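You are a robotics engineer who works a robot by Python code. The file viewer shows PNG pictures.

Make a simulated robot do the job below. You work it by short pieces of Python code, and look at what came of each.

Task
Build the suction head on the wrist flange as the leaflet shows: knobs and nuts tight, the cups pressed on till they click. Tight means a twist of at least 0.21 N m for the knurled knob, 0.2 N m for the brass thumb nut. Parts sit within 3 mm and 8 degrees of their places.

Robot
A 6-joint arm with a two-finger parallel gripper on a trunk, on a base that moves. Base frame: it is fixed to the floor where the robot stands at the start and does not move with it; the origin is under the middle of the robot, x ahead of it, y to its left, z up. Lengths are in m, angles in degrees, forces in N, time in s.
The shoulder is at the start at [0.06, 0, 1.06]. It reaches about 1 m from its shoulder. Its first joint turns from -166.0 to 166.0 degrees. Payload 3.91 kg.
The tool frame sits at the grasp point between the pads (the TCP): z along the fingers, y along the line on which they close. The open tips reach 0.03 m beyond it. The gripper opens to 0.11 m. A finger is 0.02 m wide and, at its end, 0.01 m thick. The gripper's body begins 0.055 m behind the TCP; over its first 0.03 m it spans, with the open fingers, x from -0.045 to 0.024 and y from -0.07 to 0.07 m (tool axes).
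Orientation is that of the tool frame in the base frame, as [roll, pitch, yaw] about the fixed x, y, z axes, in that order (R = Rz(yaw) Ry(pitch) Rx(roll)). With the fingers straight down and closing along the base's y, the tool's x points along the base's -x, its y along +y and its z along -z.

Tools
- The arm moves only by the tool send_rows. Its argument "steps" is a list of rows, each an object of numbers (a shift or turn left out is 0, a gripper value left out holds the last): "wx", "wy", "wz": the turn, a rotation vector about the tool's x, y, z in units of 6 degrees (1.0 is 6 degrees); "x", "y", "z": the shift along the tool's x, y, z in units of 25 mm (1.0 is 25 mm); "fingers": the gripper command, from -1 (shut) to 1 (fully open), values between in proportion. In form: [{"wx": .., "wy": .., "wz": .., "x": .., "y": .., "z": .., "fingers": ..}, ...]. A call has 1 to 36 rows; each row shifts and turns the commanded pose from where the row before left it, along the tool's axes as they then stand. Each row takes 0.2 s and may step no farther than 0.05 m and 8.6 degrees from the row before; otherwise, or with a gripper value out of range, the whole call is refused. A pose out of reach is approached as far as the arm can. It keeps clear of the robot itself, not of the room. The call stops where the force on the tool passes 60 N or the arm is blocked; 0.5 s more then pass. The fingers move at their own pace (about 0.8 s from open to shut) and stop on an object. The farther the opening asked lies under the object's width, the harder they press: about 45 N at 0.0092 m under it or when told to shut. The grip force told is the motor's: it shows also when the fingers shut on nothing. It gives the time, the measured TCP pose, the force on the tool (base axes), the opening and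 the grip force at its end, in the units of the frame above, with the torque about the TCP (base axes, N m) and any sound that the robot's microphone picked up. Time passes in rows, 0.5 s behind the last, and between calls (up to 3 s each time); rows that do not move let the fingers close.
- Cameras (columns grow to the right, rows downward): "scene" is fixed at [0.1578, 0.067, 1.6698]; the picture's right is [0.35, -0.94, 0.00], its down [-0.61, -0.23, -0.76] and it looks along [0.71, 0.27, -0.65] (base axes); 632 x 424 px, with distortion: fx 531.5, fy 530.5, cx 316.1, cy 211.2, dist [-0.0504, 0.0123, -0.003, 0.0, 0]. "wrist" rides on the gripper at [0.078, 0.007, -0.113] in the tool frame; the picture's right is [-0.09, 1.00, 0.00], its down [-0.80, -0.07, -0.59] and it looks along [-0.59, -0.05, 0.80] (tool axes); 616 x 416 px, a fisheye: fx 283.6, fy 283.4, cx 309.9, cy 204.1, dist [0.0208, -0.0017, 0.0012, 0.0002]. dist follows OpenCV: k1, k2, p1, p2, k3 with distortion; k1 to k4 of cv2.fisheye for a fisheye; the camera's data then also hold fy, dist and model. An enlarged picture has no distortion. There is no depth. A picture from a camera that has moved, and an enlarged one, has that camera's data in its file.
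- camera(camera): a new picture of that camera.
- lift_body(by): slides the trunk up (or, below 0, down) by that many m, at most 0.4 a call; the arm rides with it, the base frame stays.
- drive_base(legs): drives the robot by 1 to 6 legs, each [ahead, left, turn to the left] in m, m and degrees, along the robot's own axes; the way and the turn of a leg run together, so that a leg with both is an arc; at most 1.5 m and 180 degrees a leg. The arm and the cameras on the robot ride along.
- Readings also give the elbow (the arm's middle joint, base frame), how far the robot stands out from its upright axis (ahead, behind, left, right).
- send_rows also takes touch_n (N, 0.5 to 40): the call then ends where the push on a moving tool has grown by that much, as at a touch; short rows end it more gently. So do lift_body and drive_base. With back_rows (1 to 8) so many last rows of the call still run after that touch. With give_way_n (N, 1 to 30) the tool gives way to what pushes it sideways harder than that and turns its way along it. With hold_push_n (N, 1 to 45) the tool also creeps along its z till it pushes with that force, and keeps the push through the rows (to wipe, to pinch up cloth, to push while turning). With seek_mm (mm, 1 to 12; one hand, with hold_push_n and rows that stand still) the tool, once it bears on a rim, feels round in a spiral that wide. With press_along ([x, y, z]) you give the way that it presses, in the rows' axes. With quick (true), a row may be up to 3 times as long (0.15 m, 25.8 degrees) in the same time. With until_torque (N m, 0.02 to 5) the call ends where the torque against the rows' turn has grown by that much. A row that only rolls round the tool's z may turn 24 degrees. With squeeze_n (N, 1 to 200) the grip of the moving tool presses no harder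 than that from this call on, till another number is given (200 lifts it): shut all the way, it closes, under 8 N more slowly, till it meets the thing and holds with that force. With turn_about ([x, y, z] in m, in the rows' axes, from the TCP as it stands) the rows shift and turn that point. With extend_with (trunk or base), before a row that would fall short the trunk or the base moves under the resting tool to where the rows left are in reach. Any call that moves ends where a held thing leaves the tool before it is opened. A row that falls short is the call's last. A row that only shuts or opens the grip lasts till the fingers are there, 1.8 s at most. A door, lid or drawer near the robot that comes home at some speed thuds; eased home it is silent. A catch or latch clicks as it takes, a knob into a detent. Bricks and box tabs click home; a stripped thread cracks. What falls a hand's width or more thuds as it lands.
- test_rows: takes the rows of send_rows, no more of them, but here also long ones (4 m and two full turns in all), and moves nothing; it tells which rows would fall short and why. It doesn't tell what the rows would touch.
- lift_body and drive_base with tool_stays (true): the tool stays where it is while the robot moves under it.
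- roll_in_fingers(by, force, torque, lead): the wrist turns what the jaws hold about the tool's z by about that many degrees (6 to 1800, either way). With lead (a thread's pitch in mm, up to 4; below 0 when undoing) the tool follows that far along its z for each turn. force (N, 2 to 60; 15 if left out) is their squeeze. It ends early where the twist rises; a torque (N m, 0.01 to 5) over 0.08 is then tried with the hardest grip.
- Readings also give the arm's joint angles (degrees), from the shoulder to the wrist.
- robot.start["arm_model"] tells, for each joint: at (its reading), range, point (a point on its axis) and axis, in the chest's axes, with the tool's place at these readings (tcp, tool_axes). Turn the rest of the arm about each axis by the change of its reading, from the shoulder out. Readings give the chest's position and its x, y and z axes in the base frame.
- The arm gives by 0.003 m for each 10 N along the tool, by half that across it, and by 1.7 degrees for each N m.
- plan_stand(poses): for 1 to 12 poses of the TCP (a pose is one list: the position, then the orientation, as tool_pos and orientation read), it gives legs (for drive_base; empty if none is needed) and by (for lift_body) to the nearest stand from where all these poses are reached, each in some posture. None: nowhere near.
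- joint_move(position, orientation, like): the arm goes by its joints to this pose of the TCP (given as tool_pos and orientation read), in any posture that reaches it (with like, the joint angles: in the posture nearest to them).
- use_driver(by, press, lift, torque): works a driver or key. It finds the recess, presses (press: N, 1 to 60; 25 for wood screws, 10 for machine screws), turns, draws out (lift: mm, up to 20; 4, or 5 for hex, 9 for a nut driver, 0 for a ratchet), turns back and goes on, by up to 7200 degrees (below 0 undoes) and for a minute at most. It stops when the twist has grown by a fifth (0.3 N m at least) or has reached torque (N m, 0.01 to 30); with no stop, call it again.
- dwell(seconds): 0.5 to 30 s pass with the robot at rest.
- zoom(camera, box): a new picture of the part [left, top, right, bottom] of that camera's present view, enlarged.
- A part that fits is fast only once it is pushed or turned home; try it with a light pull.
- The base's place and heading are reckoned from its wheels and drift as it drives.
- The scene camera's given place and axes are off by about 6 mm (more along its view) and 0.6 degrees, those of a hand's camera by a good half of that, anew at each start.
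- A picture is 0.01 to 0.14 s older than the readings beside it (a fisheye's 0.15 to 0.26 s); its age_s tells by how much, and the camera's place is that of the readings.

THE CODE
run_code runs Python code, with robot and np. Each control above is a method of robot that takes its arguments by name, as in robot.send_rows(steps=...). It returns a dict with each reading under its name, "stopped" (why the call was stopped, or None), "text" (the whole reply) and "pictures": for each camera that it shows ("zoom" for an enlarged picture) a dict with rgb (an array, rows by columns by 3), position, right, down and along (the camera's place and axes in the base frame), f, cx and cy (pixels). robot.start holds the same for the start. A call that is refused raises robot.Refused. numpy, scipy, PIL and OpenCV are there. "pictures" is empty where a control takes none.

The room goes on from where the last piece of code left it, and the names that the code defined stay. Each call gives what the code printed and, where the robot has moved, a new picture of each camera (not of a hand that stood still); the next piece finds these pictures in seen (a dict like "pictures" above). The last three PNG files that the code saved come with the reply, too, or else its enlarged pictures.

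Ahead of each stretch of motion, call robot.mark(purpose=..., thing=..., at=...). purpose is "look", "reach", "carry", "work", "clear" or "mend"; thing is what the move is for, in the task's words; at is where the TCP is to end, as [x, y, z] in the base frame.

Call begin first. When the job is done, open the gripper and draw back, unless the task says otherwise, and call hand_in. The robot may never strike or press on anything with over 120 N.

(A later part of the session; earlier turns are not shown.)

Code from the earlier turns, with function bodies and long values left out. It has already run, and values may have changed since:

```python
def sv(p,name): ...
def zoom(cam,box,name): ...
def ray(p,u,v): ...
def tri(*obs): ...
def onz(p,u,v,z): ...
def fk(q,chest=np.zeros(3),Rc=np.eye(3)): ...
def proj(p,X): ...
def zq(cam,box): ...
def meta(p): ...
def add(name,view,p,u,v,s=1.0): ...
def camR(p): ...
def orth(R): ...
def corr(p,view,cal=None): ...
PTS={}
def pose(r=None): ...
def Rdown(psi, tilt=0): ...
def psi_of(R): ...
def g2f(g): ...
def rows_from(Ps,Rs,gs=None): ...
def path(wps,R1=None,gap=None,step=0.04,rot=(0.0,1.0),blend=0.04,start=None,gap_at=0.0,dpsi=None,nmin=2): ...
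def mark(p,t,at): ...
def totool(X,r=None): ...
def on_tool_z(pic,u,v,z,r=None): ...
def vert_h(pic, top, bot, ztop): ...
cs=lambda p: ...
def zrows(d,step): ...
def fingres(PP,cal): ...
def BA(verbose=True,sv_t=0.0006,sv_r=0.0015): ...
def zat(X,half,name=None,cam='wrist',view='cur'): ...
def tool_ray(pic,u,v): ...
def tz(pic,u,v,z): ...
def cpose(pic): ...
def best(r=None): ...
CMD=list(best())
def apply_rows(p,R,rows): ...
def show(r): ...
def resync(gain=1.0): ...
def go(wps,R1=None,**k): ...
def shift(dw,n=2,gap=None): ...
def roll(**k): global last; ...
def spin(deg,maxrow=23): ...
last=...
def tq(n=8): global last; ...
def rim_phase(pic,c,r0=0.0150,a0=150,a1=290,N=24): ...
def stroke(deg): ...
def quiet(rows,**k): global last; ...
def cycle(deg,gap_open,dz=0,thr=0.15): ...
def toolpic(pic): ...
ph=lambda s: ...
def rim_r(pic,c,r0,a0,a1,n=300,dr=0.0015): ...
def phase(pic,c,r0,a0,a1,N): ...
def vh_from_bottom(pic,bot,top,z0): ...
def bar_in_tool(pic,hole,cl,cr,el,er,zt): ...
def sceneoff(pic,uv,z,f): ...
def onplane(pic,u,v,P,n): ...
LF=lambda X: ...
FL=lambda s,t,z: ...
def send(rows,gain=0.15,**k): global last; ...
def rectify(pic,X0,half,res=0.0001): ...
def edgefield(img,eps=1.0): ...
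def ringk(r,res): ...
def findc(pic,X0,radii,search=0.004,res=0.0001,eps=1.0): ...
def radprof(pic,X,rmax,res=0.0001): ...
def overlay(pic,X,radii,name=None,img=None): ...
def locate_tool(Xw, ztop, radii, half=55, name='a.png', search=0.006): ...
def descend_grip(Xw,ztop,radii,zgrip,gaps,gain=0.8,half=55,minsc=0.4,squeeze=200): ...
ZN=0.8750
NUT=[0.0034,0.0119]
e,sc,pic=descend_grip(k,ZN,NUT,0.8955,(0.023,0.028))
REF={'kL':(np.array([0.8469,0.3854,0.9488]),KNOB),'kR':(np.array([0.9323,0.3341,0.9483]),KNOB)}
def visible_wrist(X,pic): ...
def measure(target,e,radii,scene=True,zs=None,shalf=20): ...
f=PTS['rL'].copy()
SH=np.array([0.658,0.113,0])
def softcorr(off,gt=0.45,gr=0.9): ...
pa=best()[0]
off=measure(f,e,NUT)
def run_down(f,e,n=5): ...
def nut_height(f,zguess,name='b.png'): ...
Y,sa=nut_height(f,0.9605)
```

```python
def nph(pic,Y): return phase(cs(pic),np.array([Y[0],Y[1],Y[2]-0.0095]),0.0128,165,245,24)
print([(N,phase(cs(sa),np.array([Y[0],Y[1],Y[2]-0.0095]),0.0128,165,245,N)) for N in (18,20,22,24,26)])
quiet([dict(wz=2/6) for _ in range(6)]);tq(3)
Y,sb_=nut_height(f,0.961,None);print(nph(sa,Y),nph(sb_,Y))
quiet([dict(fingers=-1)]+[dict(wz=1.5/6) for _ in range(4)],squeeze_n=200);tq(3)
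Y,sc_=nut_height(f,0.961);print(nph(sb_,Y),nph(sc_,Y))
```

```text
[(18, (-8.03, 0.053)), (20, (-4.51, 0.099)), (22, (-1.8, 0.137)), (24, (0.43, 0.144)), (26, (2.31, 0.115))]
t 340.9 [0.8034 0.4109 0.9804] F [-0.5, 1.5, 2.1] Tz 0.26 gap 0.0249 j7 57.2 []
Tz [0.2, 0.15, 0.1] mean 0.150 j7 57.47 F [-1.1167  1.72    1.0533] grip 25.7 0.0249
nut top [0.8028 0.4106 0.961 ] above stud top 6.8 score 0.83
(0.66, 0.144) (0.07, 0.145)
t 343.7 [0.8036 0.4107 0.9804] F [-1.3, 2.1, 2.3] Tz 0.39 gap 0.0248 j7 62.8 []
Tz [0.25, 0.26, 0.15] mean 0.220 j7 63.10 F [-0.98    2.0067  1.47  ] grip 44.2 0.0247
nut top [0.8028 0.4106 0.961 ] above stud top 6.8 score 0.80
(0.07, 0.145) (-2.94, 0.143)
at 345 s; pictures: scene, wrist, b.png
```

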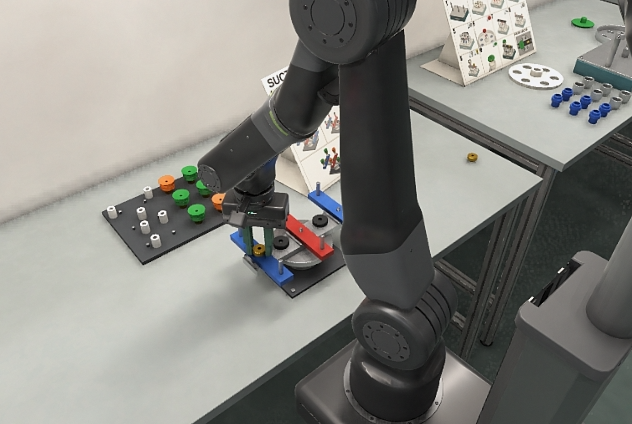

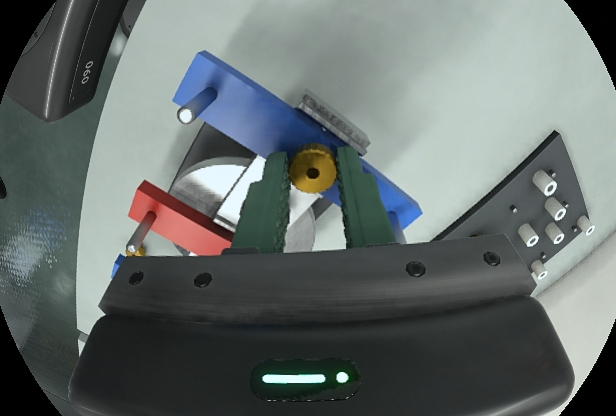

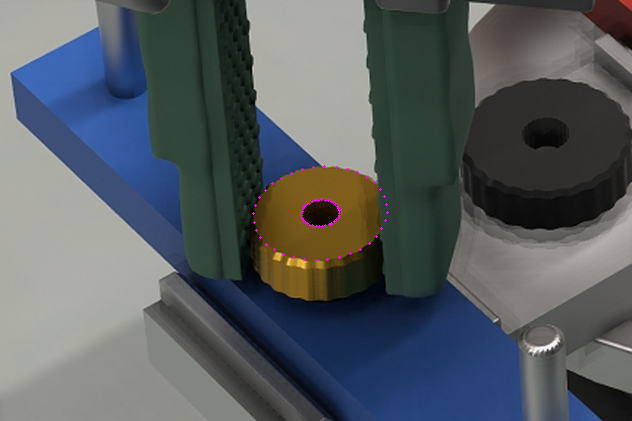

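```python
REF['nL']=(np.array([0.8028,0.4105,0.961]),NUT)
wl=zoom('wrist',[160,85,215,140],'c.png');sl=zoom('scene',[222,215,297,280],'d.png');rl=last
resync(0.6);p=CMD[0].copy()
mark('clear','brass thumb nut',p+[0,0,0.05])
quiet([dict(fingers=g2f(0.035)),dict()])
k=PTS['nut2']
mark('reach','brass thumb nut',[k[0],k[1],0.8955])
send(path([[p[0],p[1],1.04],[k[0],k[1],1.04],[k[0],k[1],0.912]],Rdown(145),start=(CMD[0],CMD[1]),gap=0.042,gap_at=0.25,blend=0.035,rot=(0.06,0.74),step=0.035)+[dict()])
e,sc,pic=locate_tool(k,ZN,NUT)
```

```text
c.png 8.10 times; it has an f, cx and cy of its own 2297.9 1424.8 1147.6 (616, 616, 3)
d.png 6.44 times; it has an f, cx and cy of its own 3421.9 681.2 -24.4 (421, 632, 3)
t 346.3 [0.8034 0.4104 0.9803] F [-0.3, 0.4, -0.2] Tz 0.0 gap 0.0348 j7 63.6 []
t 352.2 p [0.9921 0.2091 0.9129] psi 144.81 z [0.0016 0.0025] F [0.4, -0.6, 0.2] T [-0.01, -0.01, 0.0] gap 0.0417 0.0 j [33.6, 32.7, 0.0, 115.1, 0.1, 32.1, -118.0]
   > joints allow a turn about the tool's z of: [290.0, -50.0]
   err mm [-0.4 -0.3  0.9]
  in tool [ 0.1 -0.7 37.9] score 0.87
at 352 s; pictures: scene, wrist, c.png, d.png, a.png
```

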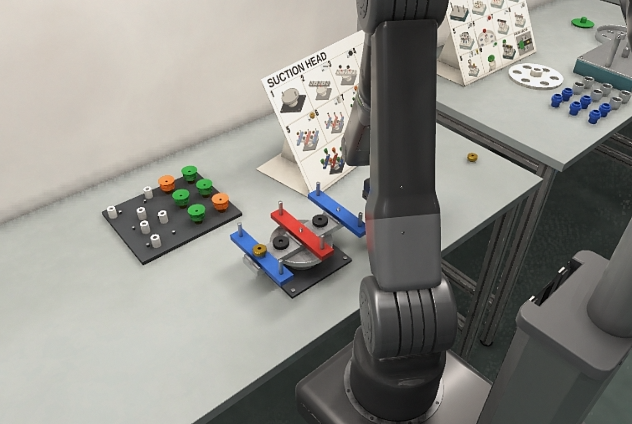

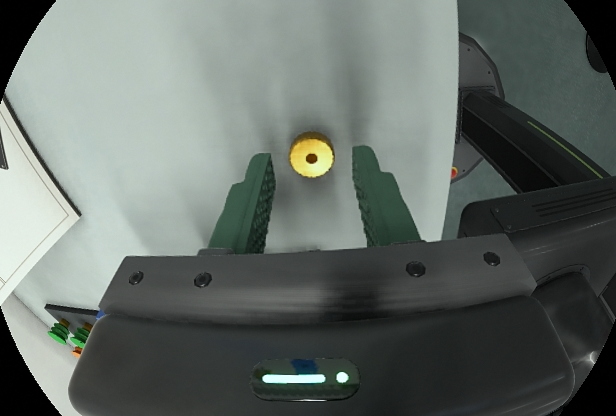

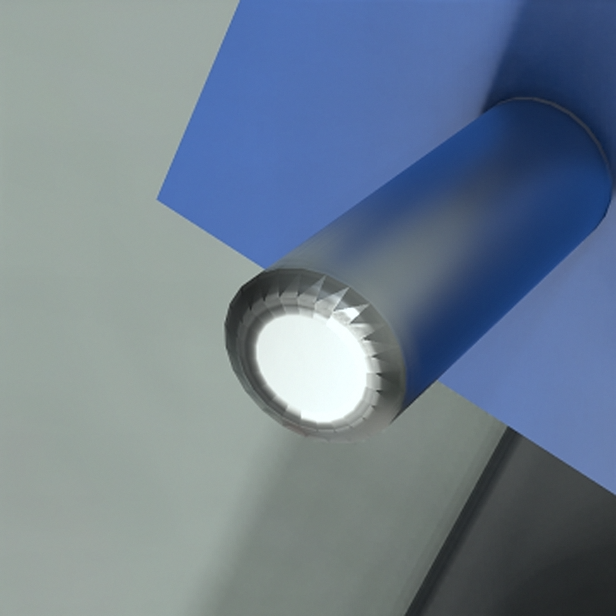

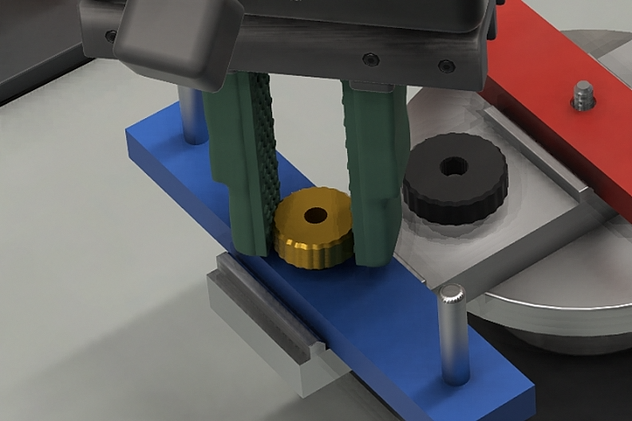

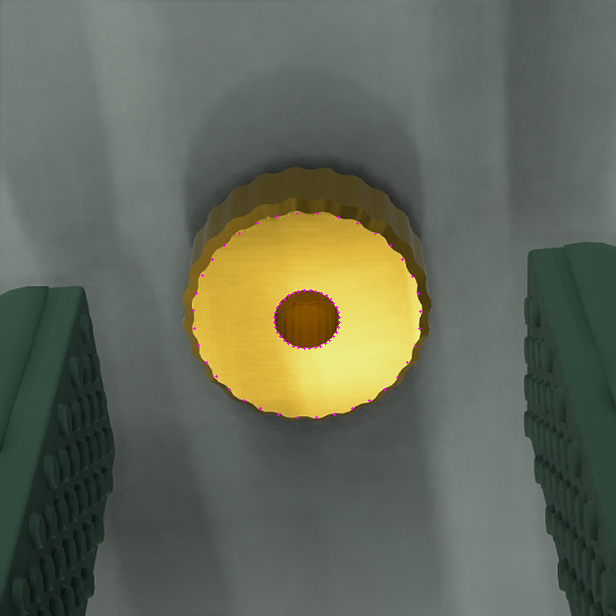

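```python
sA=zq('scene',[228,180,332,250]);sB=zq('scene',[268,205,372,275]);sv(sA,'e.png');sv(sB,'f.png')
e,sc,pic=descend_grip(k,ZN,NUT,0.8955,(0.023,0.028))
p=CMD[0].copy();f=PTS['rM'].copy();R1=Rdown(200)
tgt=np.array([f[0],f[1],0.954+0.004+0.0355])-R1@np.array([e[0],0,0])
mark('carry','brass thumb nut',tgt)
send(path([[p[0],p[1],1.04],[tgt[0],tgt[1],1.04],tgt],R1,start=(CMD[0],CMD[1]),blend=0.035,rot=(0.3,0.92),step=0.032)+[dict(),dict()]);print(tgt)
off=measure(f,e,NUT)
```

```text
in tool [ 0.1 -0.7 37.9] score 0.87
t 353.3 p [0.9921 0.2102 0.8956] psi 144.81 z [0.0022 0.0032] F [0.9, -0.1, -0.1] T [0.01, 0.0, 0.0] gap 0.0417 0.1 j [33.5, 35.4, 0.0, 115.5, 0.2, 28.9, -118.0]
   > joints allow a turn about the tool's z of: [290.0, -50.0]
   err mm [-0.5  0.5  0.1]
t 354.3 [0.9918 0.2098 0.8955] F [-1.1, 0.4, 1.1] Tz -0.01 gap 0.0245 j7 -118.1 []
  in tool [ 1.  -0.3 20.5] score 0.79
t 357.4 p [0.8858 0.3632 0.9932] psi -160.18 z [-0.0004  0.0021] F [-0.1, -0.9, -1.3] T [0.01, 0.01, 0.02] gap 0.0245 44.1 j [1.7, 20.2, 0.0, 112.8, 0.1, 46.9, -141.1]
   > mean force: [-0.31, 0.01, -0.73]
   > joints allow a turn about the tool's z of: [310.0, -30.0]
   err mm [-1.7  3.9 -0.3]
[0.8875 0.3592 0.9935]
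  scene: target-part [ 0.3 -3.5] score 0.86
  wrist kR target-part [ 1.6 -3.3] score 0.53
  readings: target-part [ 1.8 -4.3] | FUSED [  1.3  -3.3 -19.8] dz 0.8 | cmd-meas [ 1.  -2.4  0.2]
at 357 s; pictures: scene, wrist, f.png, b.png, a.png
```

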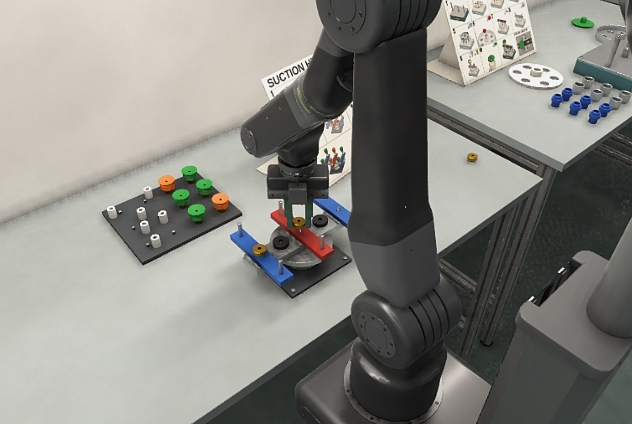

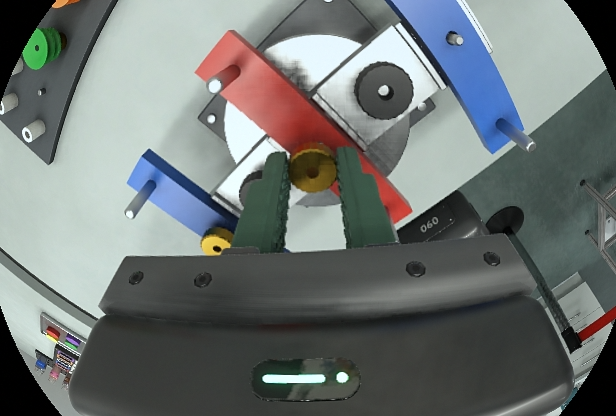

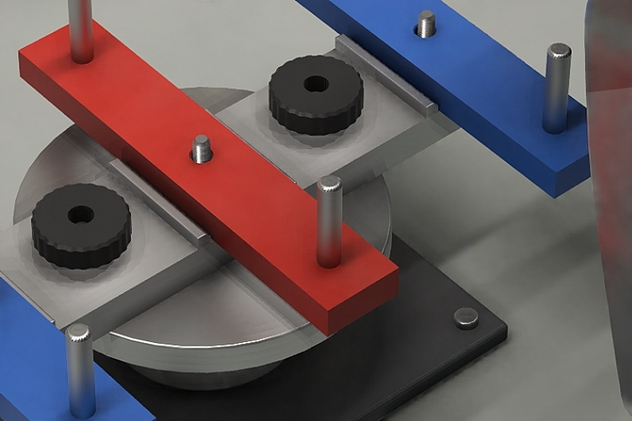

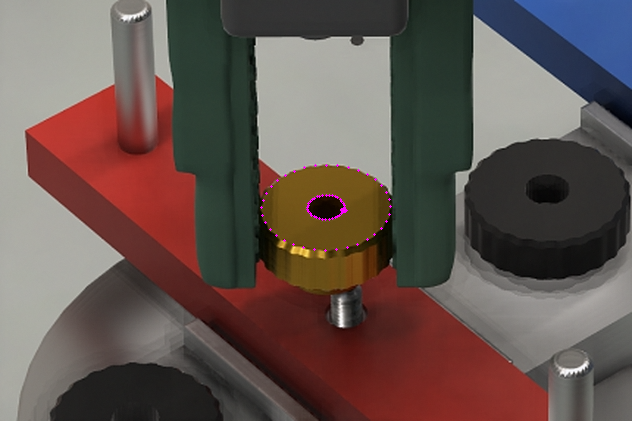

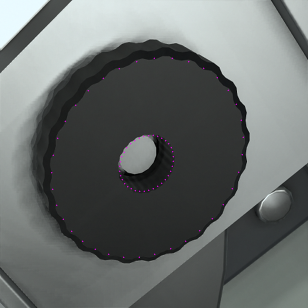

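```python
def set_on(f,e,radii,height,off,touch=4,travel=0.009,scene=True,gap=0.0015):
    g=-off[2]-height
    if np.hypot(*off[:2])>0.0013:
        send(shift(softcorr(off)+[0,0,-max(0,g-gap)],2),gain=0)
        off=measure(f,e,radii,scene);g=-off[2]-height
        if np.hypot(*off[:2])>0.0022: print('still off');return off
    pa=best()[0]
    send(shift(softcorr(off,0.55,0.7)+[0,0,-max(0.0003,g-gap)],1 if g<0.003 else 2)+zrows(travel,0.001 if travel<0.012 else 0.002),touch_n=touch)
    return measure(f,e,radii,scene)
off=set_on(f,e,NUT,0.015,off)
```

```text
tang -3.1 rad -1.5
t 358.3 p [0.887  0.3586 0.9895] psi -160.29 z [-0.0013  0.0003] F [-0.4, 0.6, -0.7] T [-0.03, 0.0, 0.02] gap 0.0245 45.5 j [2.3, 20.5, 0.0, 113.4, 0.1, 46.1, -141.6]
   > joints allow a turn about the tool's z of: [310.0, -30.0]
   err mm [ 0.  -0.2 -0.6]
  scene: target-part [-1.4  0.3] score 0.86
  wrist kR target-part [0.2 0.9] score 0.54
  readings: target-part [0.6 0.4] | FUSED [ -0.1   0.7 -16.4] dz 1.1 | cmd-meas [-0.   0.2  0.6]
  tang 0.5 rad 0.5
t 360.2 p [0.887  0.3594 0.9848] psi -160.24 z [0.0001 0.0029] F [1.1, 0.1, 1.0] T [0.03, 0.0, -0.05] gap 0.0245 45.7 j [2.2, 21.1, 0.0, 113.6, 0.1, 45.1, -141.5]
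   > joints allow a turn about the tool's z of: [310.0, -30.0]
   > stopped in row 7: the force on the tool changed by as much as was asked; the commanded pose now lies on the row's line, as far along as the tool got
   z resync [-0.   0.2  4. ]
  scene: target-part [-0.6 -0.1] score 0.84
  wrist kR target-part [0.3 0.2] score 0.53
  readings: target-part [ 0.6 -0.5] | FUSED [  0.1   0.1 -11.2] dz 0.6 | cmd-meas [ 0.  -0.1 -0.3]
at 360 s; pictures: scene, wrist, b.png, a.png
```

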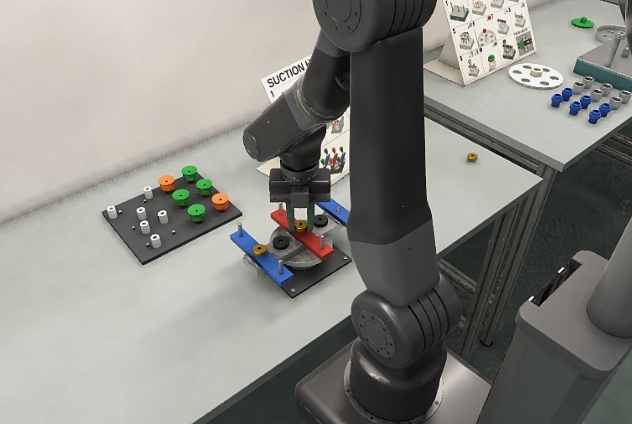

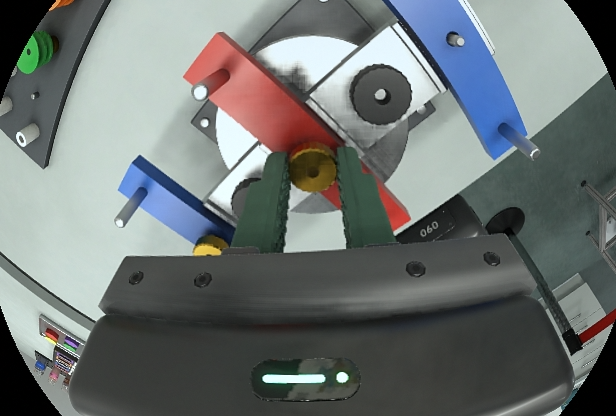

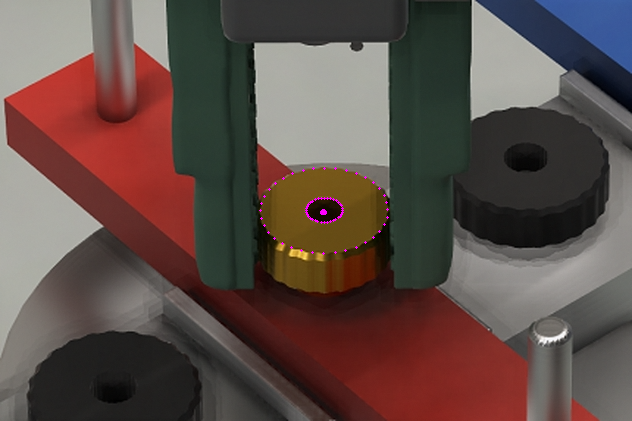

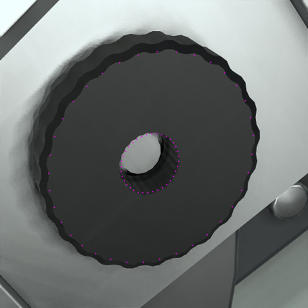

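```python
wM=zq('wrist',[100,65,230,240]);wM2=zq('wrist',[430,20,560,175]);sv(wM,'g.png');sv(wM2,'h.png')
run_down(f,e,n=5)
Y,sa=nut_height(f,0.961)
```

```text
t 364.3 [0.8873 0.359  0.9843] F [3.8, -2.5, 0.7] Tz 0.03 gap 0.0248 j7 163.0 []
first stroke dz [ 0.2912 -0.3914 -0.5009]
t 370.2 [0.8869 0.3593 0.9824] F [2.7, -0.7, 0.1] Tz 0.02 gap 0.025 j7 -161.3 []
t 373.6 [0.8876 0.359  0.9823] F [6.5, -2.3, 0.0] Tz 0.04 gap 0.0249 j7 163.3 []
t 379.9 [0.8866 0.3588 0.9828] F [-0.5, -1.1, 1.8] Tz -0.02 gap 0.0247 j7 -161.1 []
t 383.7 [0.8877 0.3583 0.982 ] F [1.9, -3.9, 1.0] Tz 0.05 gap 0.024 j7 163.8 []
t 389.1 [0.8869 0.3583 0.9815] F [-1.8, -1.8, 1.3] Tz 0.03 gap 0.0243 j7 -160.8 []
t 392.6 [0.8876 0.3588 0.9812] F [2.3, -3.4, 0.1] Tz 0.06 gap 0.0243 j7 163.6 []
t 399.1 [0.8866 0.3595 0.9817] F [3.8, -3.6, 0.2] Tz 0.0 gap 0.0247 j7 -160.9 []
t 401.4 [0.8866 0.3586 0.9812] F [-3.7, -2.0, 0.2] Tz -0.07 gap 0.0244 j7 21.9 ['stopped in row 10: the torque grew by the amount asked; the commanded pose is now the measured one']
nut top [0.8885 0.3594 0.9609] above stud top 7.2 score 0.75
at 401 s; pictures: scene, wrist, g.png, h.png, b.png
```

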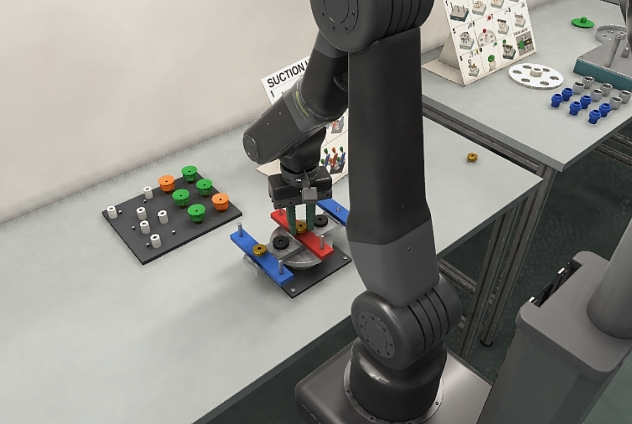

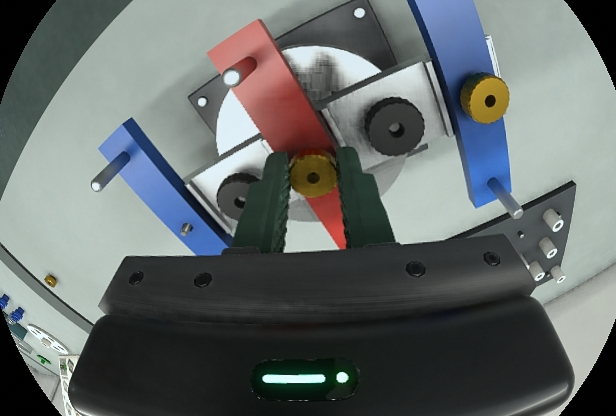

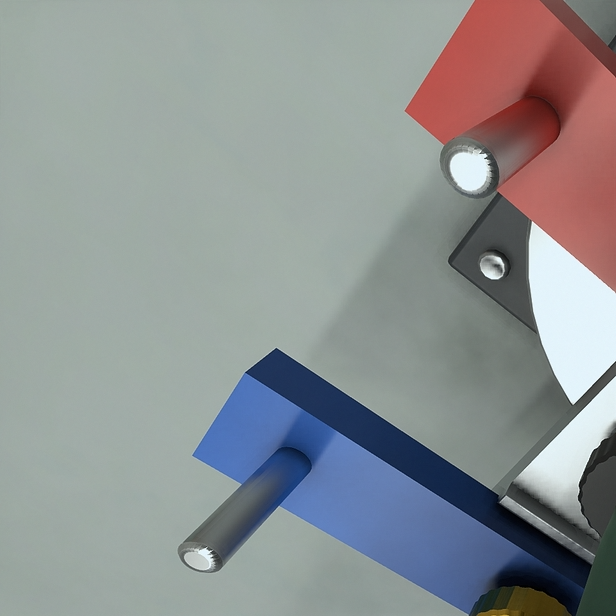

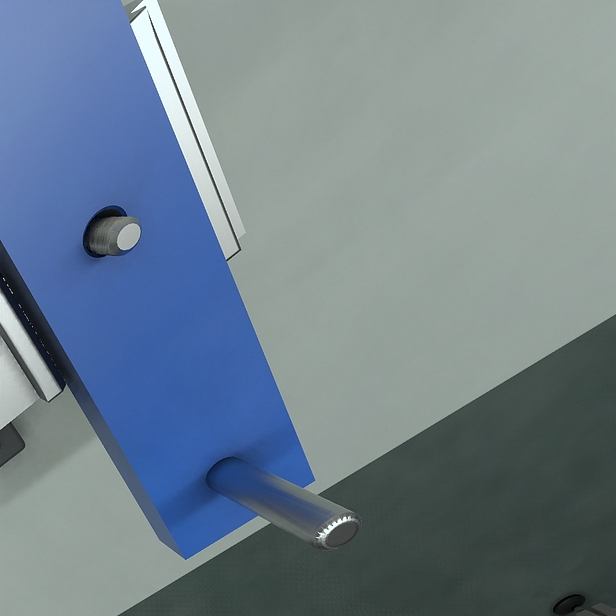

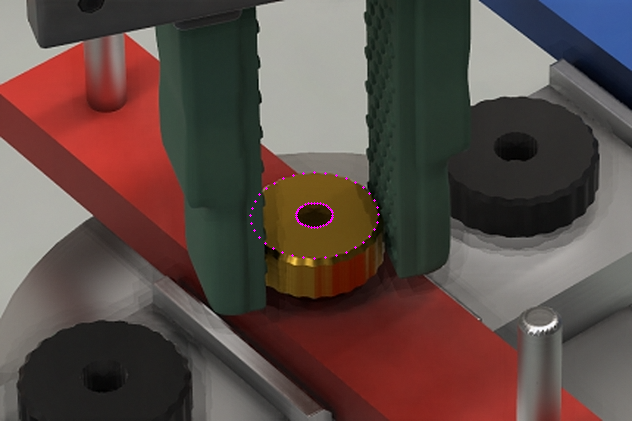

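```python
def nph(pic,Y): return phase(cs(pic),np.array([Y[0],Y[1],Y[2]-0.0095]),0.0128,175,255,24)
quiet([dict(fingers=-1)]+[dict(wz=2/6) for _ in range(6)],squeeze_n=200);tq(4)
Y,sb_=nut_height(f,0.961);print(nph(sa,Y),nph(sb_,Y))
```

```text
t 403.1 [0.888  0.3591 0.9812] F [-4.5, -1.6, 0.3] Tz 0.18 gap 0.0242 j7 33.1 []
Tz [0.07, 0.09, 0.05, 0.06] mean 0.068 j7 33.25 F [-4.65   -1.4225  0.1425] grip 43.4 0.0242
nut top [0.8885 0.3594 0.9609] above stud top 7.2 score 0.85
(5.06, 0.178) (-4.58, 0.112)
at 405 s; pictures: scene, wrist, b.png
```

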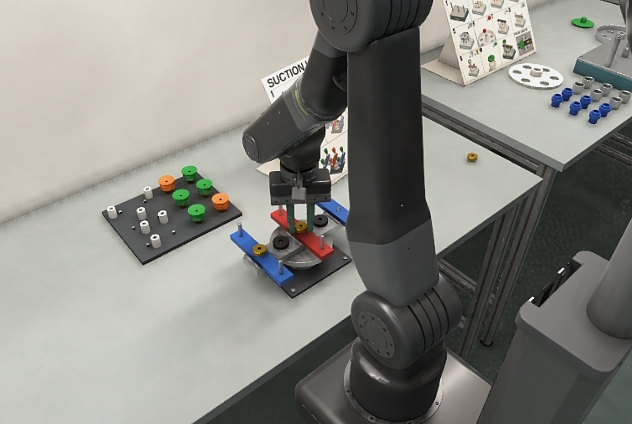

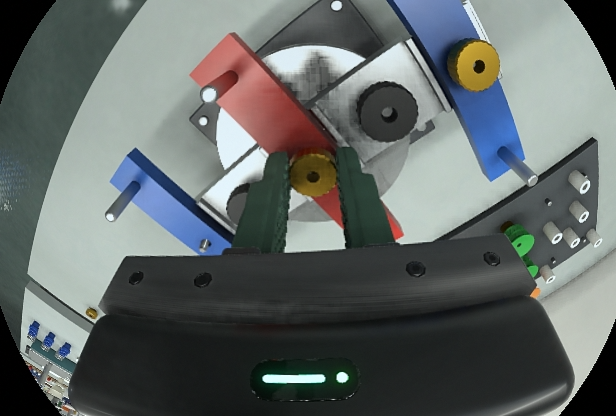

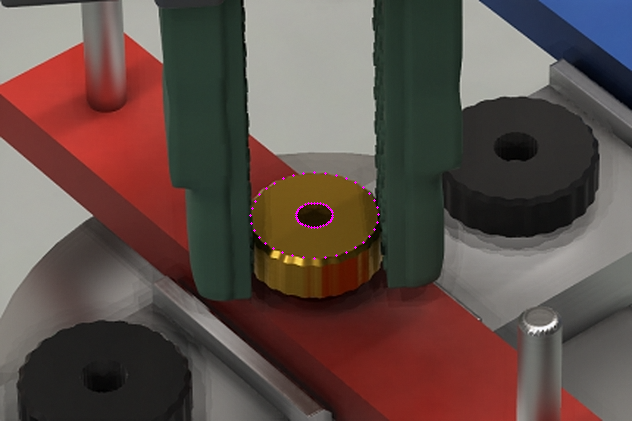

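```python
quiet([dict(wz=2/6) for _ in range(5)]);tq(4)
Y,sc_=nut_height(f,0.961);print(nph(sb_,Y),nph(sc_,Y))
```

```text
t 406.5 [0.8879 0.3594 0.9811] F [-2.2, -2.0, 0.7] Tz 0.25 gap 0.0242 j7 42.9 []
Tz [0.13, 0.16, 0.07, 0.13] mean 0.123 j7 43.15 F [-3.0625 -1.35   -0.1125] grip 43.4 0.0242
nut top [0.8885 0.3594 0.9609] above stud top 7.2 score 0.82
(-4.58, 0.112) (2.93, 0.165)
at 409 s; pictures: scene, wrist, b.png
```

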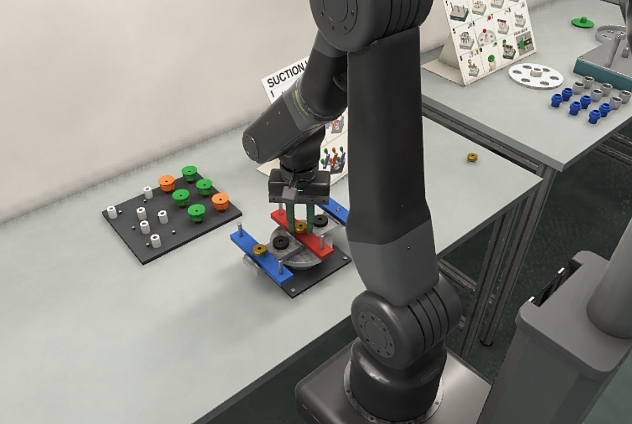

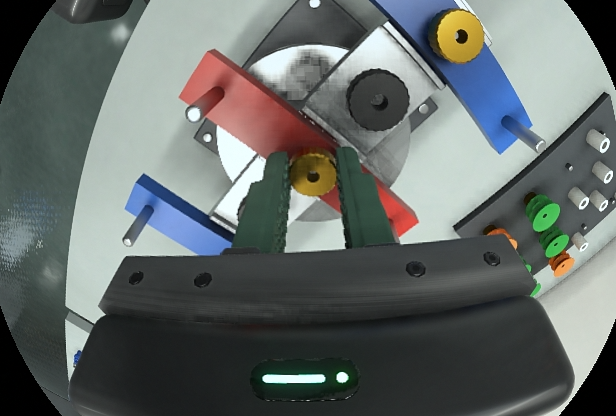

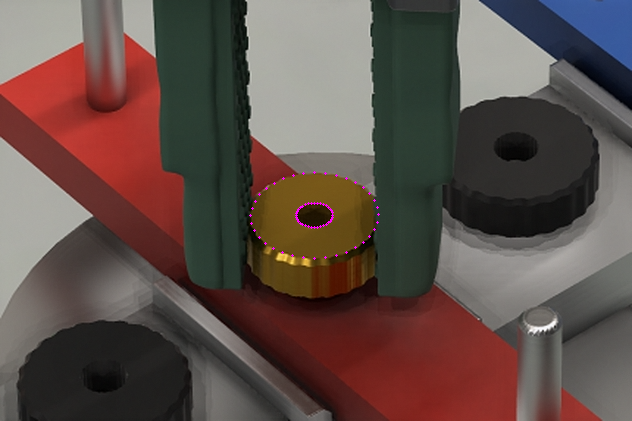

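```python
quiet([dict(wz=2/6) for _ in range(6)]);tq(4)
Y,sd_=nut_height(f,0.961);print(nph(sc_,Y),nph(sd_,Y))
```

```text
t 410.0 [0.8873 0.3596 0.9808] F [-2.9, -1.7, -0.1] Tz 0.45 gap 0.0245 j7 54.9 []
Tz [0.3, 0.07, 0.2, 0.22] mean 0.198 j7 55.35 F [-2.995 -1.47   0.01 ] grip 43.9 0.0245
nut top [0.8885 0.3595 0.9608] above stud top 7.1 score 0.73
(3.17, 0.162) (-6.74, 0.137)
at 412 s; pictures: scene, wrist, b.png
```

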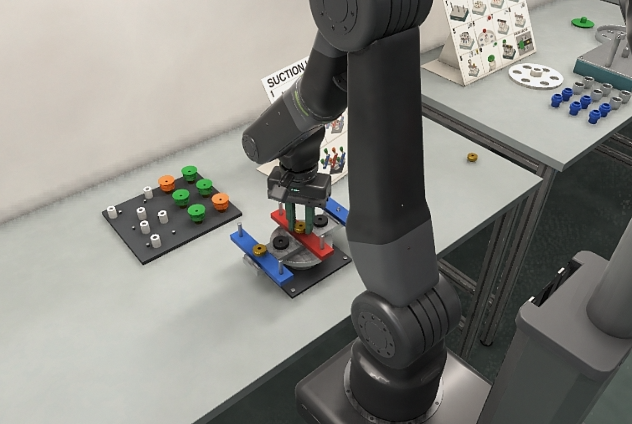

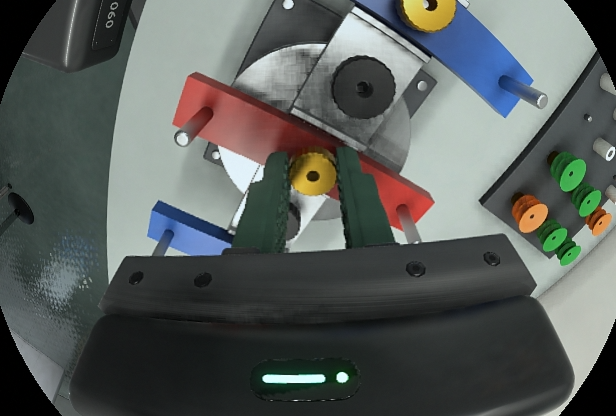

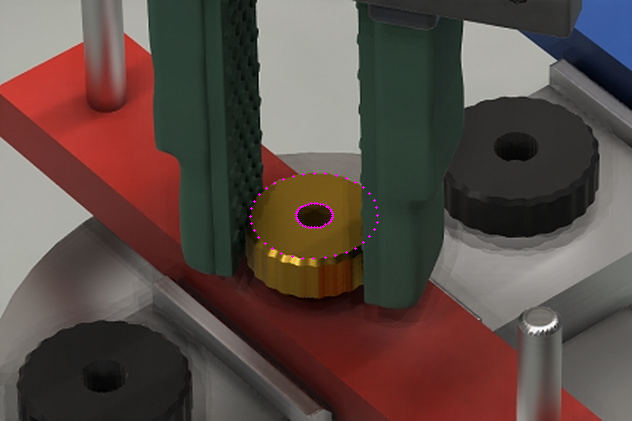

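```python
REF['nM']=(np.array([0.8884,0.3595,0.9608]),NUT)
wN=zq('wrist',[160,100,225,165]);wN2=zq('wrist',[490,60,570,130]);sv(wN,'g.png');sv(wN2,'h.png')
resync(0.6);p=CMD[0].copy()
mark('clear','brass thumb nut',p+[0,0,0.05])
quiet([dict(fingers=g2f(0.035)),dict()])
k=np.array([1.3805,0.065,0.875])
mark('reach','brass thumb nut',[k[0],k[1],0.8955])
send(path([[p[0],p[1],1.05],[k[0],k[1],1.0],[k[0],k[1],0.913]],Rdown(90),start=(CMD[0],CMD[1]),gap=0.044,gap_at=0.25,blend=0.05,rot=(0.08,0.9),step=0.042)+[dict()])
e,sc,pic=descend_grip(k,ZN,NUT,0.8955,(0.023,0.028))
```

```text
t 413.8 [0.8876 0.36   0.9805] F [-0.2, -0.1, 0.0] Tz -0.03 gap 0.0352 j7 55.4 []
t 418.2 p [1.3795 0.0637 0.9133] psi 89.93 z [0.0009 0.002 ] F [0.1, -0.1, 0.3] T [0.01, 0.03, -0.02] gap 0.0443 0.2 j [59.3, 68.9, 0.0, 36.0, 0.1, 75.0, -88.8]
   > joints allow a turn about the tool's z of: [260.0, -80.0]
   err mm [-1.  -1.3  0.3]
  in tool [-1.2 -1.  38.3] score 0.56
t 419.9 p [1.3805 0.0648 0.8969] psi 89.98 z [-0.      0.0019] F [0.1, 0.0, 0.4] T [0.02, 0.01, 0.0] gap 0.0443 0.0 j [59.1, 70.3, 0.0, 36.1, 0.1, 73.6, -88.7]
   > joints allow a turn about the tool's z of: [260.0, -80.0]
   err mm [ 0.  -0.1  1.4]
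t 420.9 [1.3803 0.0647 0.896 ] F [0.2, 0.3, -0.6] Tz 0.0 gap 0.0248 j7 -88.7 []
  in tool [ 0.2 -0.1 21. ] score 0.66
at 421 s; pictures: scene, wrist, h.png, a.png, b.png
```

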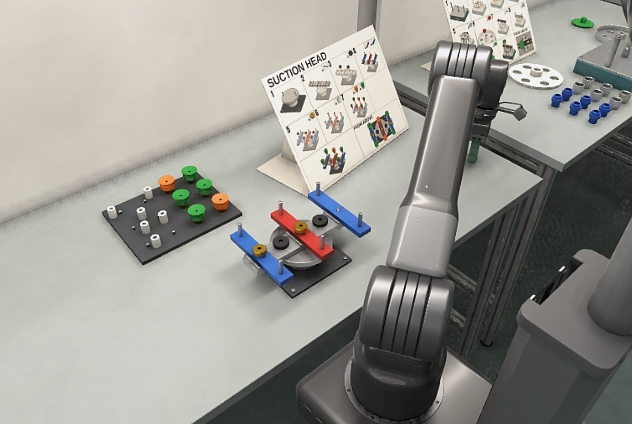

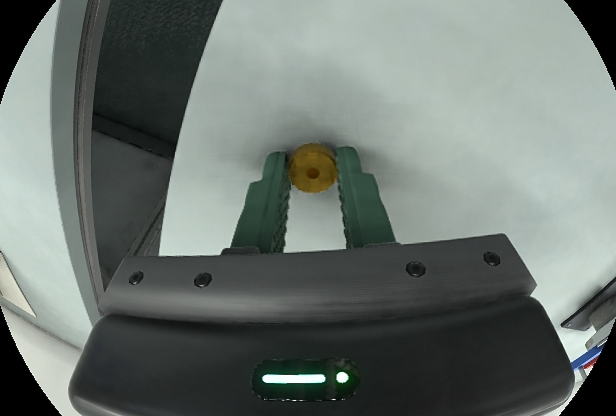

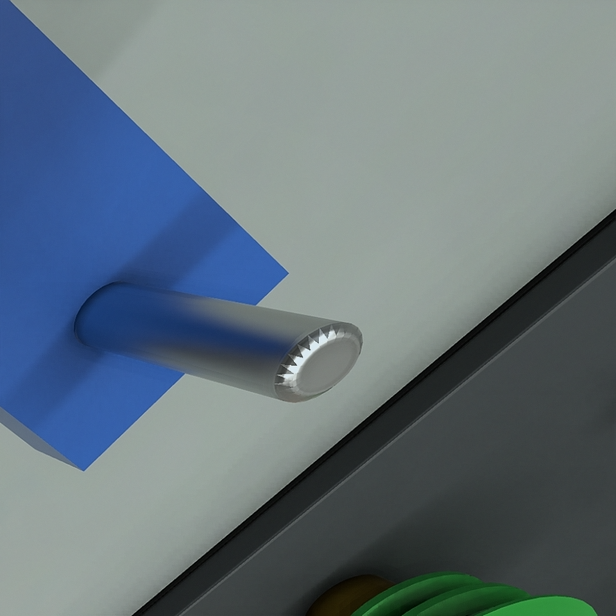

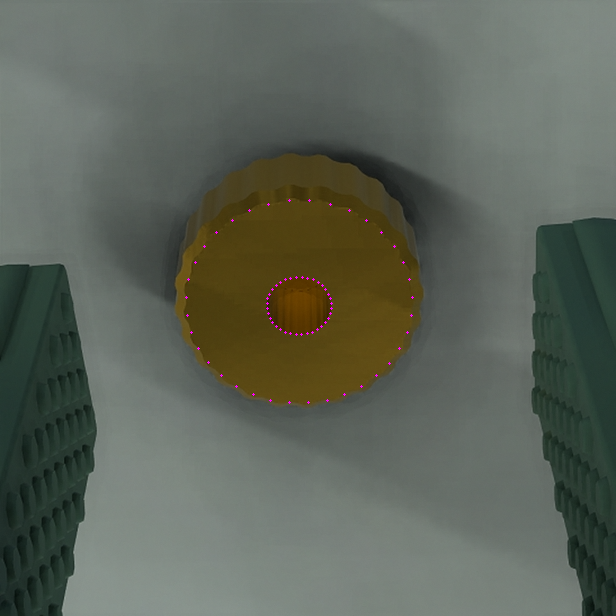

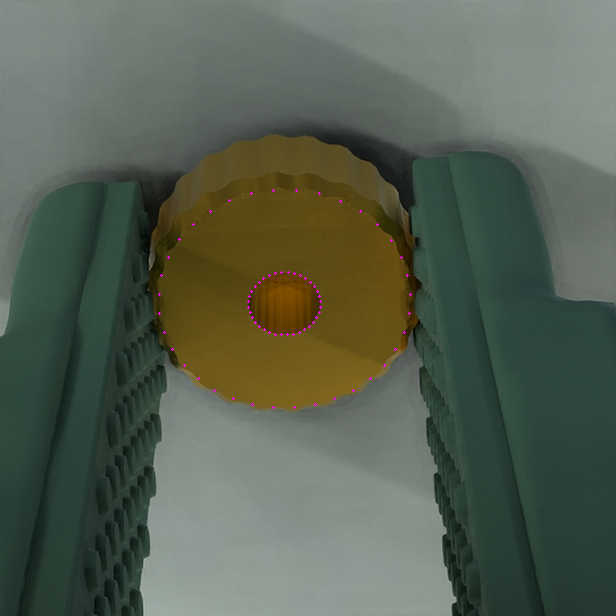

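```python
sF=zq('scene',[228,175,333,245]);sG=zq('scene',[268,203,373,273])
p=CMD[0].copy();f=PTS['rR'].copy();R1=Rdown(195)
tgt=np.array([f[0],f[1],0.9535+0.005+0.0355])-R1@np.array([e[0],0,0])
mark('carry','brass thumb nut',tgt)
send(path([[p[0],p[1],0.99],[tgt[0],tgt[1],1.05],tgt],R1,start=(CMD[0],CMD[1]),blend=0.05,rot=(0.1,0.92),step=0.036)+[dict(),dict()]);print(tgt)
off=measure(f,e,NUT)
off=set_on(f,e,NUT,0.015,off)
sv(sF,'e.png')
```

```text
t 426.0 p [0.975  0.3102 0.9941] psi -165.08 z [0.0006 0.0027] F [0.2, -0.2, 0.4] T [0.01, 0.02, 0.01] gap 0.0248 45.0 j [18.6, 23.7, 0.0, 107.3, 0.1, 48.8, -153.1]
   > mean force: [-0.01, -0.03, -0.58]
   > joints allow a turn about the tool's z of: [320.0, -20.0]
   err mm [1.1 1.6 0.1]
[0.9739 0.3086 0.994 ]
  scene: target-part [-2.6 -1.8] score 0.86
  readings: target-part [-1.1 -1.8] | FUSED [ -1.7  -1.6 -20.5] dz 0.7 | cmd-meas [-0.7 -1.  -0. ]
  tang -0.4 rad -2.3
t 426.7 p [0.9738 0.3084 0.9896] psi -165.17 z [0.0002 0.0032] F [0.0, 0.6, -0.7] T [0.02, -0.03, -0.02] gap 0.0248 45.0 j [18.7, 24.1, 0.0, 107.8, 0.2, 47.9, -153.1]
   > joints allow a turn about the tool's z of: [320.0, -20.0]
   err mm [ 1.1  0.4 -0.4]
  scene: target-part [-1.4 -0.4] score 0.85
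  readings: target-part [ 0.1 -0. ] | FUSED [ -0.4  -0.1 -16.1] dz 0.7 | cmd-meas [-1.1 -0.4  0.4]
  tang 0.1 rad -0.4
t 428.4 p [0.9736 0.3081 0.9849] psi -165.10 z [0.0021 0.0016] F [1.4, -0.9, 0.9] T [-0.05, -0.04, 0.0] gap 0.0248 44.6 j [18.5, 24.5, 0.0, 108.3, 0.0, 47.0, -152.9]
   > joints allow a turn about the tool's z of: [320.0, -20.0]
   > stopped in row 6: the force on the tool changed by as much as was asked; the commanded pose now lies on the row's line, as far along as the tool got
   z resync [1.2 0.2 4.2]
  scene: target-part [-0.9  0. ] score 0.86
  readings: target-part [0.3 0.3] | FUSED [ -0.1   0.2 -11.2] dz 0.6 | cmd-meas [-0.8 -0.2 -0.3]
at 428 s; pictures: scene, wrist, b.png, e.png
```

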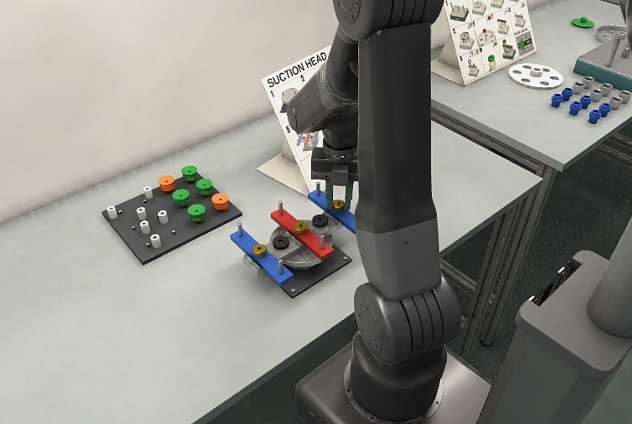

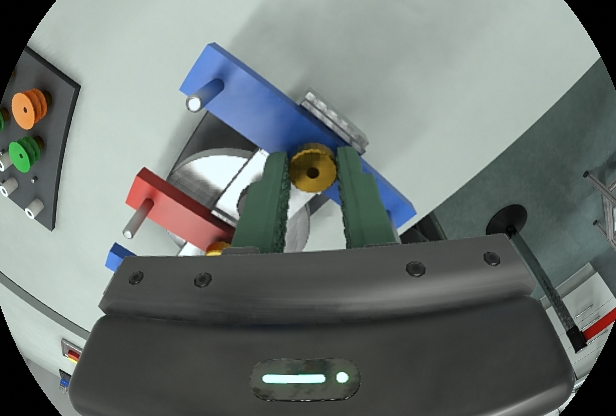

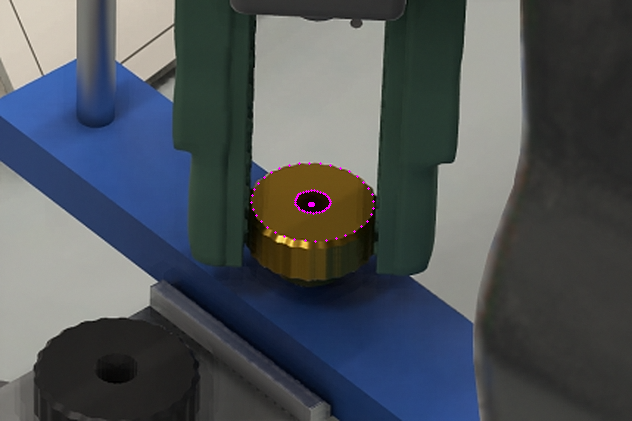

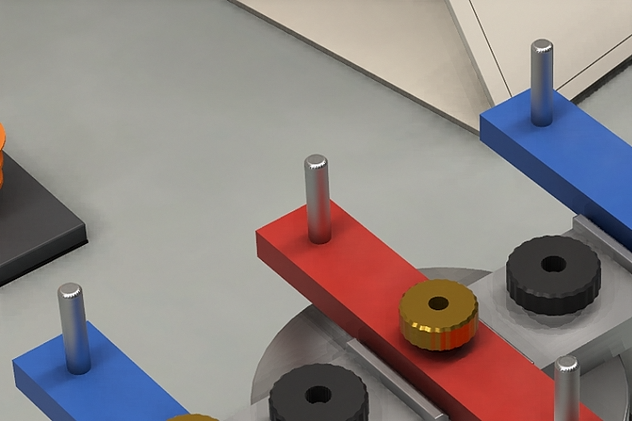

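```python
run_down(f,e,n=3)
if not last['stopped']:
    quiet([dict(fingers=g2f(0.033)),dict(z=0.0008/0.025)]+stroke(-280)+[dict(fingers=-1)],squeeze_n=200)
    quiet([dict(wz=2)]+[dict(wz=3.6)]*5+[dict(wz=2)]+[dict(wz=0.8)]*25,until_torque=0.25)
tq(3)
Y,sa=nut_height(f,0.9605)
```

```text
t 432.5 [0.974  0.3085 0.9845] F [1.9, -1.4, 5.4] Tz 0.01 gap 0.0248 j7 163.5 []
first stroke dz [ 0.3771  0.4187 -0.4086]
t 438.6 [0.9728 0.3086 0.9836] F [2.7, -2.6, 0.8] Tz 0.0 gap 0.0248 j7 -160.7 []
t 441.9 [0.973  0.3083 0.9824] F [1.2, -2.0, 0.4] Tz 0.04 gap 0.0248 j7 162.9 []
t 447.4 [0.9732 0.308  0.9818] F [-1.9, -0.6, 0.2] Tz -0.03 gap 0.0246 j7 -161.2 []
t 450.8 [0.974  0.3087 0.9817] F [-0.7, -4.1, -0.1] Tz 0.03 gap 0.0246 j7 163.0 []
t 456.3 [0.974  0.3091 0.9822] F [0.7, -0.9, 1.4] Tz -0.01 gap 0.0243 j7 -161.1 []
t 459.7 [0.9738 0.308  0.9814] F [2.8, 0.8, 0.8] Tz -0.01 gap 0.0243 j7 163.3 []
t 464.4 [0.9743 0.3081 0.9813] F [-0.6, -0.9, -0.1] Tz 0.03 gap 0.0248 j7 -117.1 []
t 469.8 [0.9732 0.3087 0.9808] F [0.8, 0.8, 0.7] Tz -0.15 gap 0.0241 j7 59.9 ['stopped in row 17: the torque grew by the amount asked; the commanded pose is now the measured one']
Tz [-0.12, -0.07, 0.08] mean -0.037 j7 59.70 F [0.61   0.1433 1.6733] grip 45.0 0.0241
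nut top [0.9741 0.3084 0.9605] above stud top 7.4 score 0.66
at 471 s; pictures: scene, wrist, b.png
```

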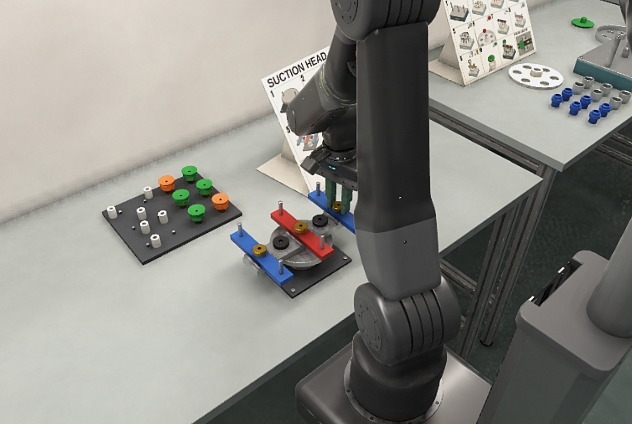

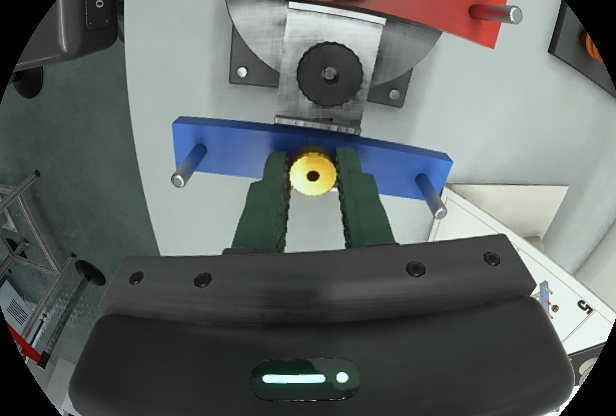

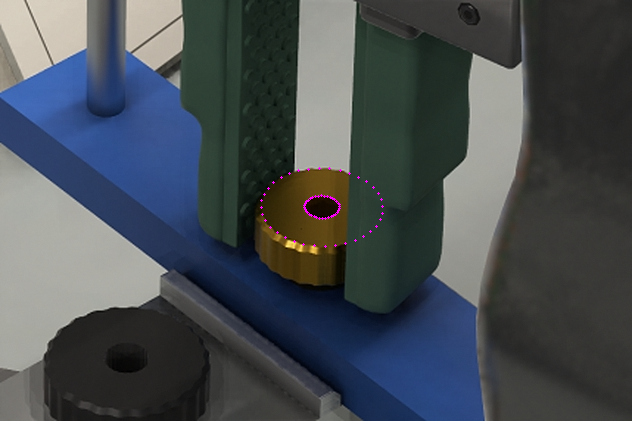

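```python
def nph(pic,Y): return phase(cs(pic),np.array([Y[0],Y[1],Y[2]-0.0095]),0.0128,140,205,24)
quiet([dict(wz=2/6) for _ in range(6)]);tq(4)
Y,sb_=nut_height(f,0.9605,None);print(nph(sa,Y),nph(sb_,Y))
```

```text
t 472.8 [0.9726 0.3091 0.9809] F [3.9, 1.8, 1.3] Tz 0.42 gap 0.0241 j7 71.0 []
Tz [0.21, 0.17, 0.19, 0.21] mean 0.195 j7 71.40 F [3.165  1.1625 1.355 ] grip 44.6 0.0241
nut top [0.9741 0.3084 0.9605] above stud top 7.3 score 0.48
(-1.75, 0.169) (3.89, 0.13)
at 475 s; pictures: scene, wrist, 500_zoom.png
```

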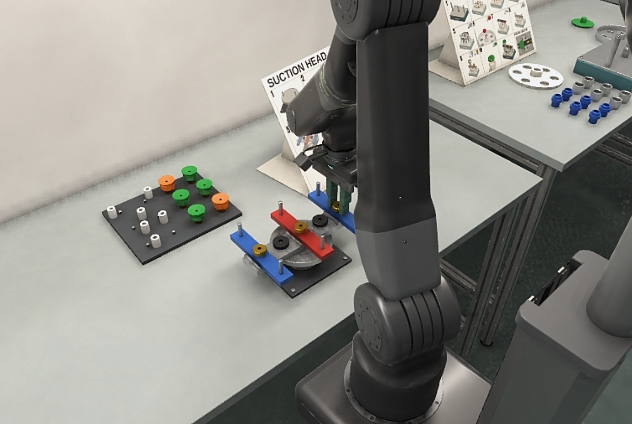

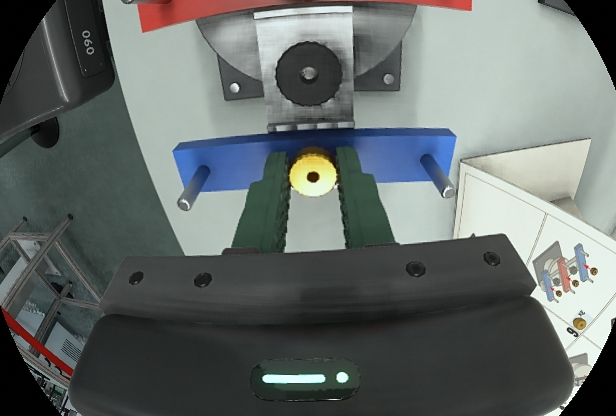

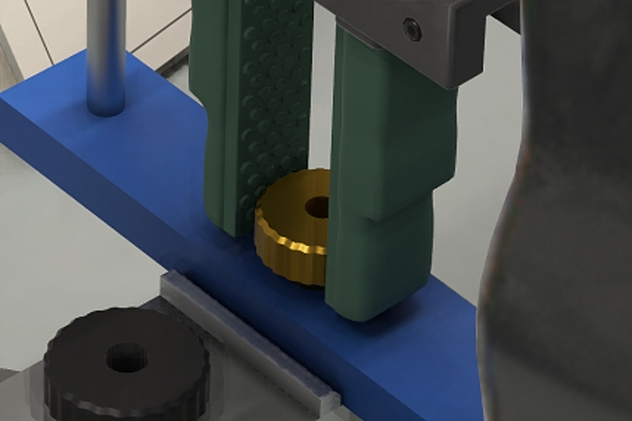

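```python
REF['nR']=(np.array([0.9741,0.3085,0.9605]),NUT)
resync(0.6);p=CMD[0].copy()
mark('clear','brass thumb nut',p+[0,0,0.05])
quiet([dict(fingers=g2f(0.034)),dict()])
SP=[0.0044,0.0089];ZS=0.894
k=PTS['sp1']
mark('reach','spacer',[k[0],k[1],0.909])
send(path([[p[0],p[1],1.045],[k[0],k[1],1.01],[k[0],k[1],0.932]],Rdown(65),start=(CMD[0],CMD[1]),gap=0.032,gap_at=0.25,blend=0.05,rot=(0.08,0.9),step=0.042)+[dict()])
sF=zq('scene',[228,175,333,245]);sG=zq('scene',[268,203,373,273]);sv(sF,'e.png');sv(sG,'f.png')
e,sc,pic=locate_tool(k,ZS,SP)
```

```text
t 475.8 [0.9711 0.3079 0.9801] F [0.4, 0.0, 0.4] Tz -0.02 gap 0.0342 j7 71.7 []
t 480.2 p [0.8223 0.6638 0.9342] psi 64.92 z [-0.0021 -0.0037] F [0.5, -0.6, 0.5] T [-0.01, 0.0, 0.0] gap 0.0323 0.0 j [-19.4, 49.6, 0.0, 73.1, 0.1, 57.5, 14.9]
   > joints allow a turn about the tool's z of: [150.0, -180.0]
   err mm [ 0.6 -0.5  2.2]
  in tool [ 0.5  0.8 40.2] score 0.70
at 480 s; pictures: scene, wrist, e.png, f.png, a.png
```

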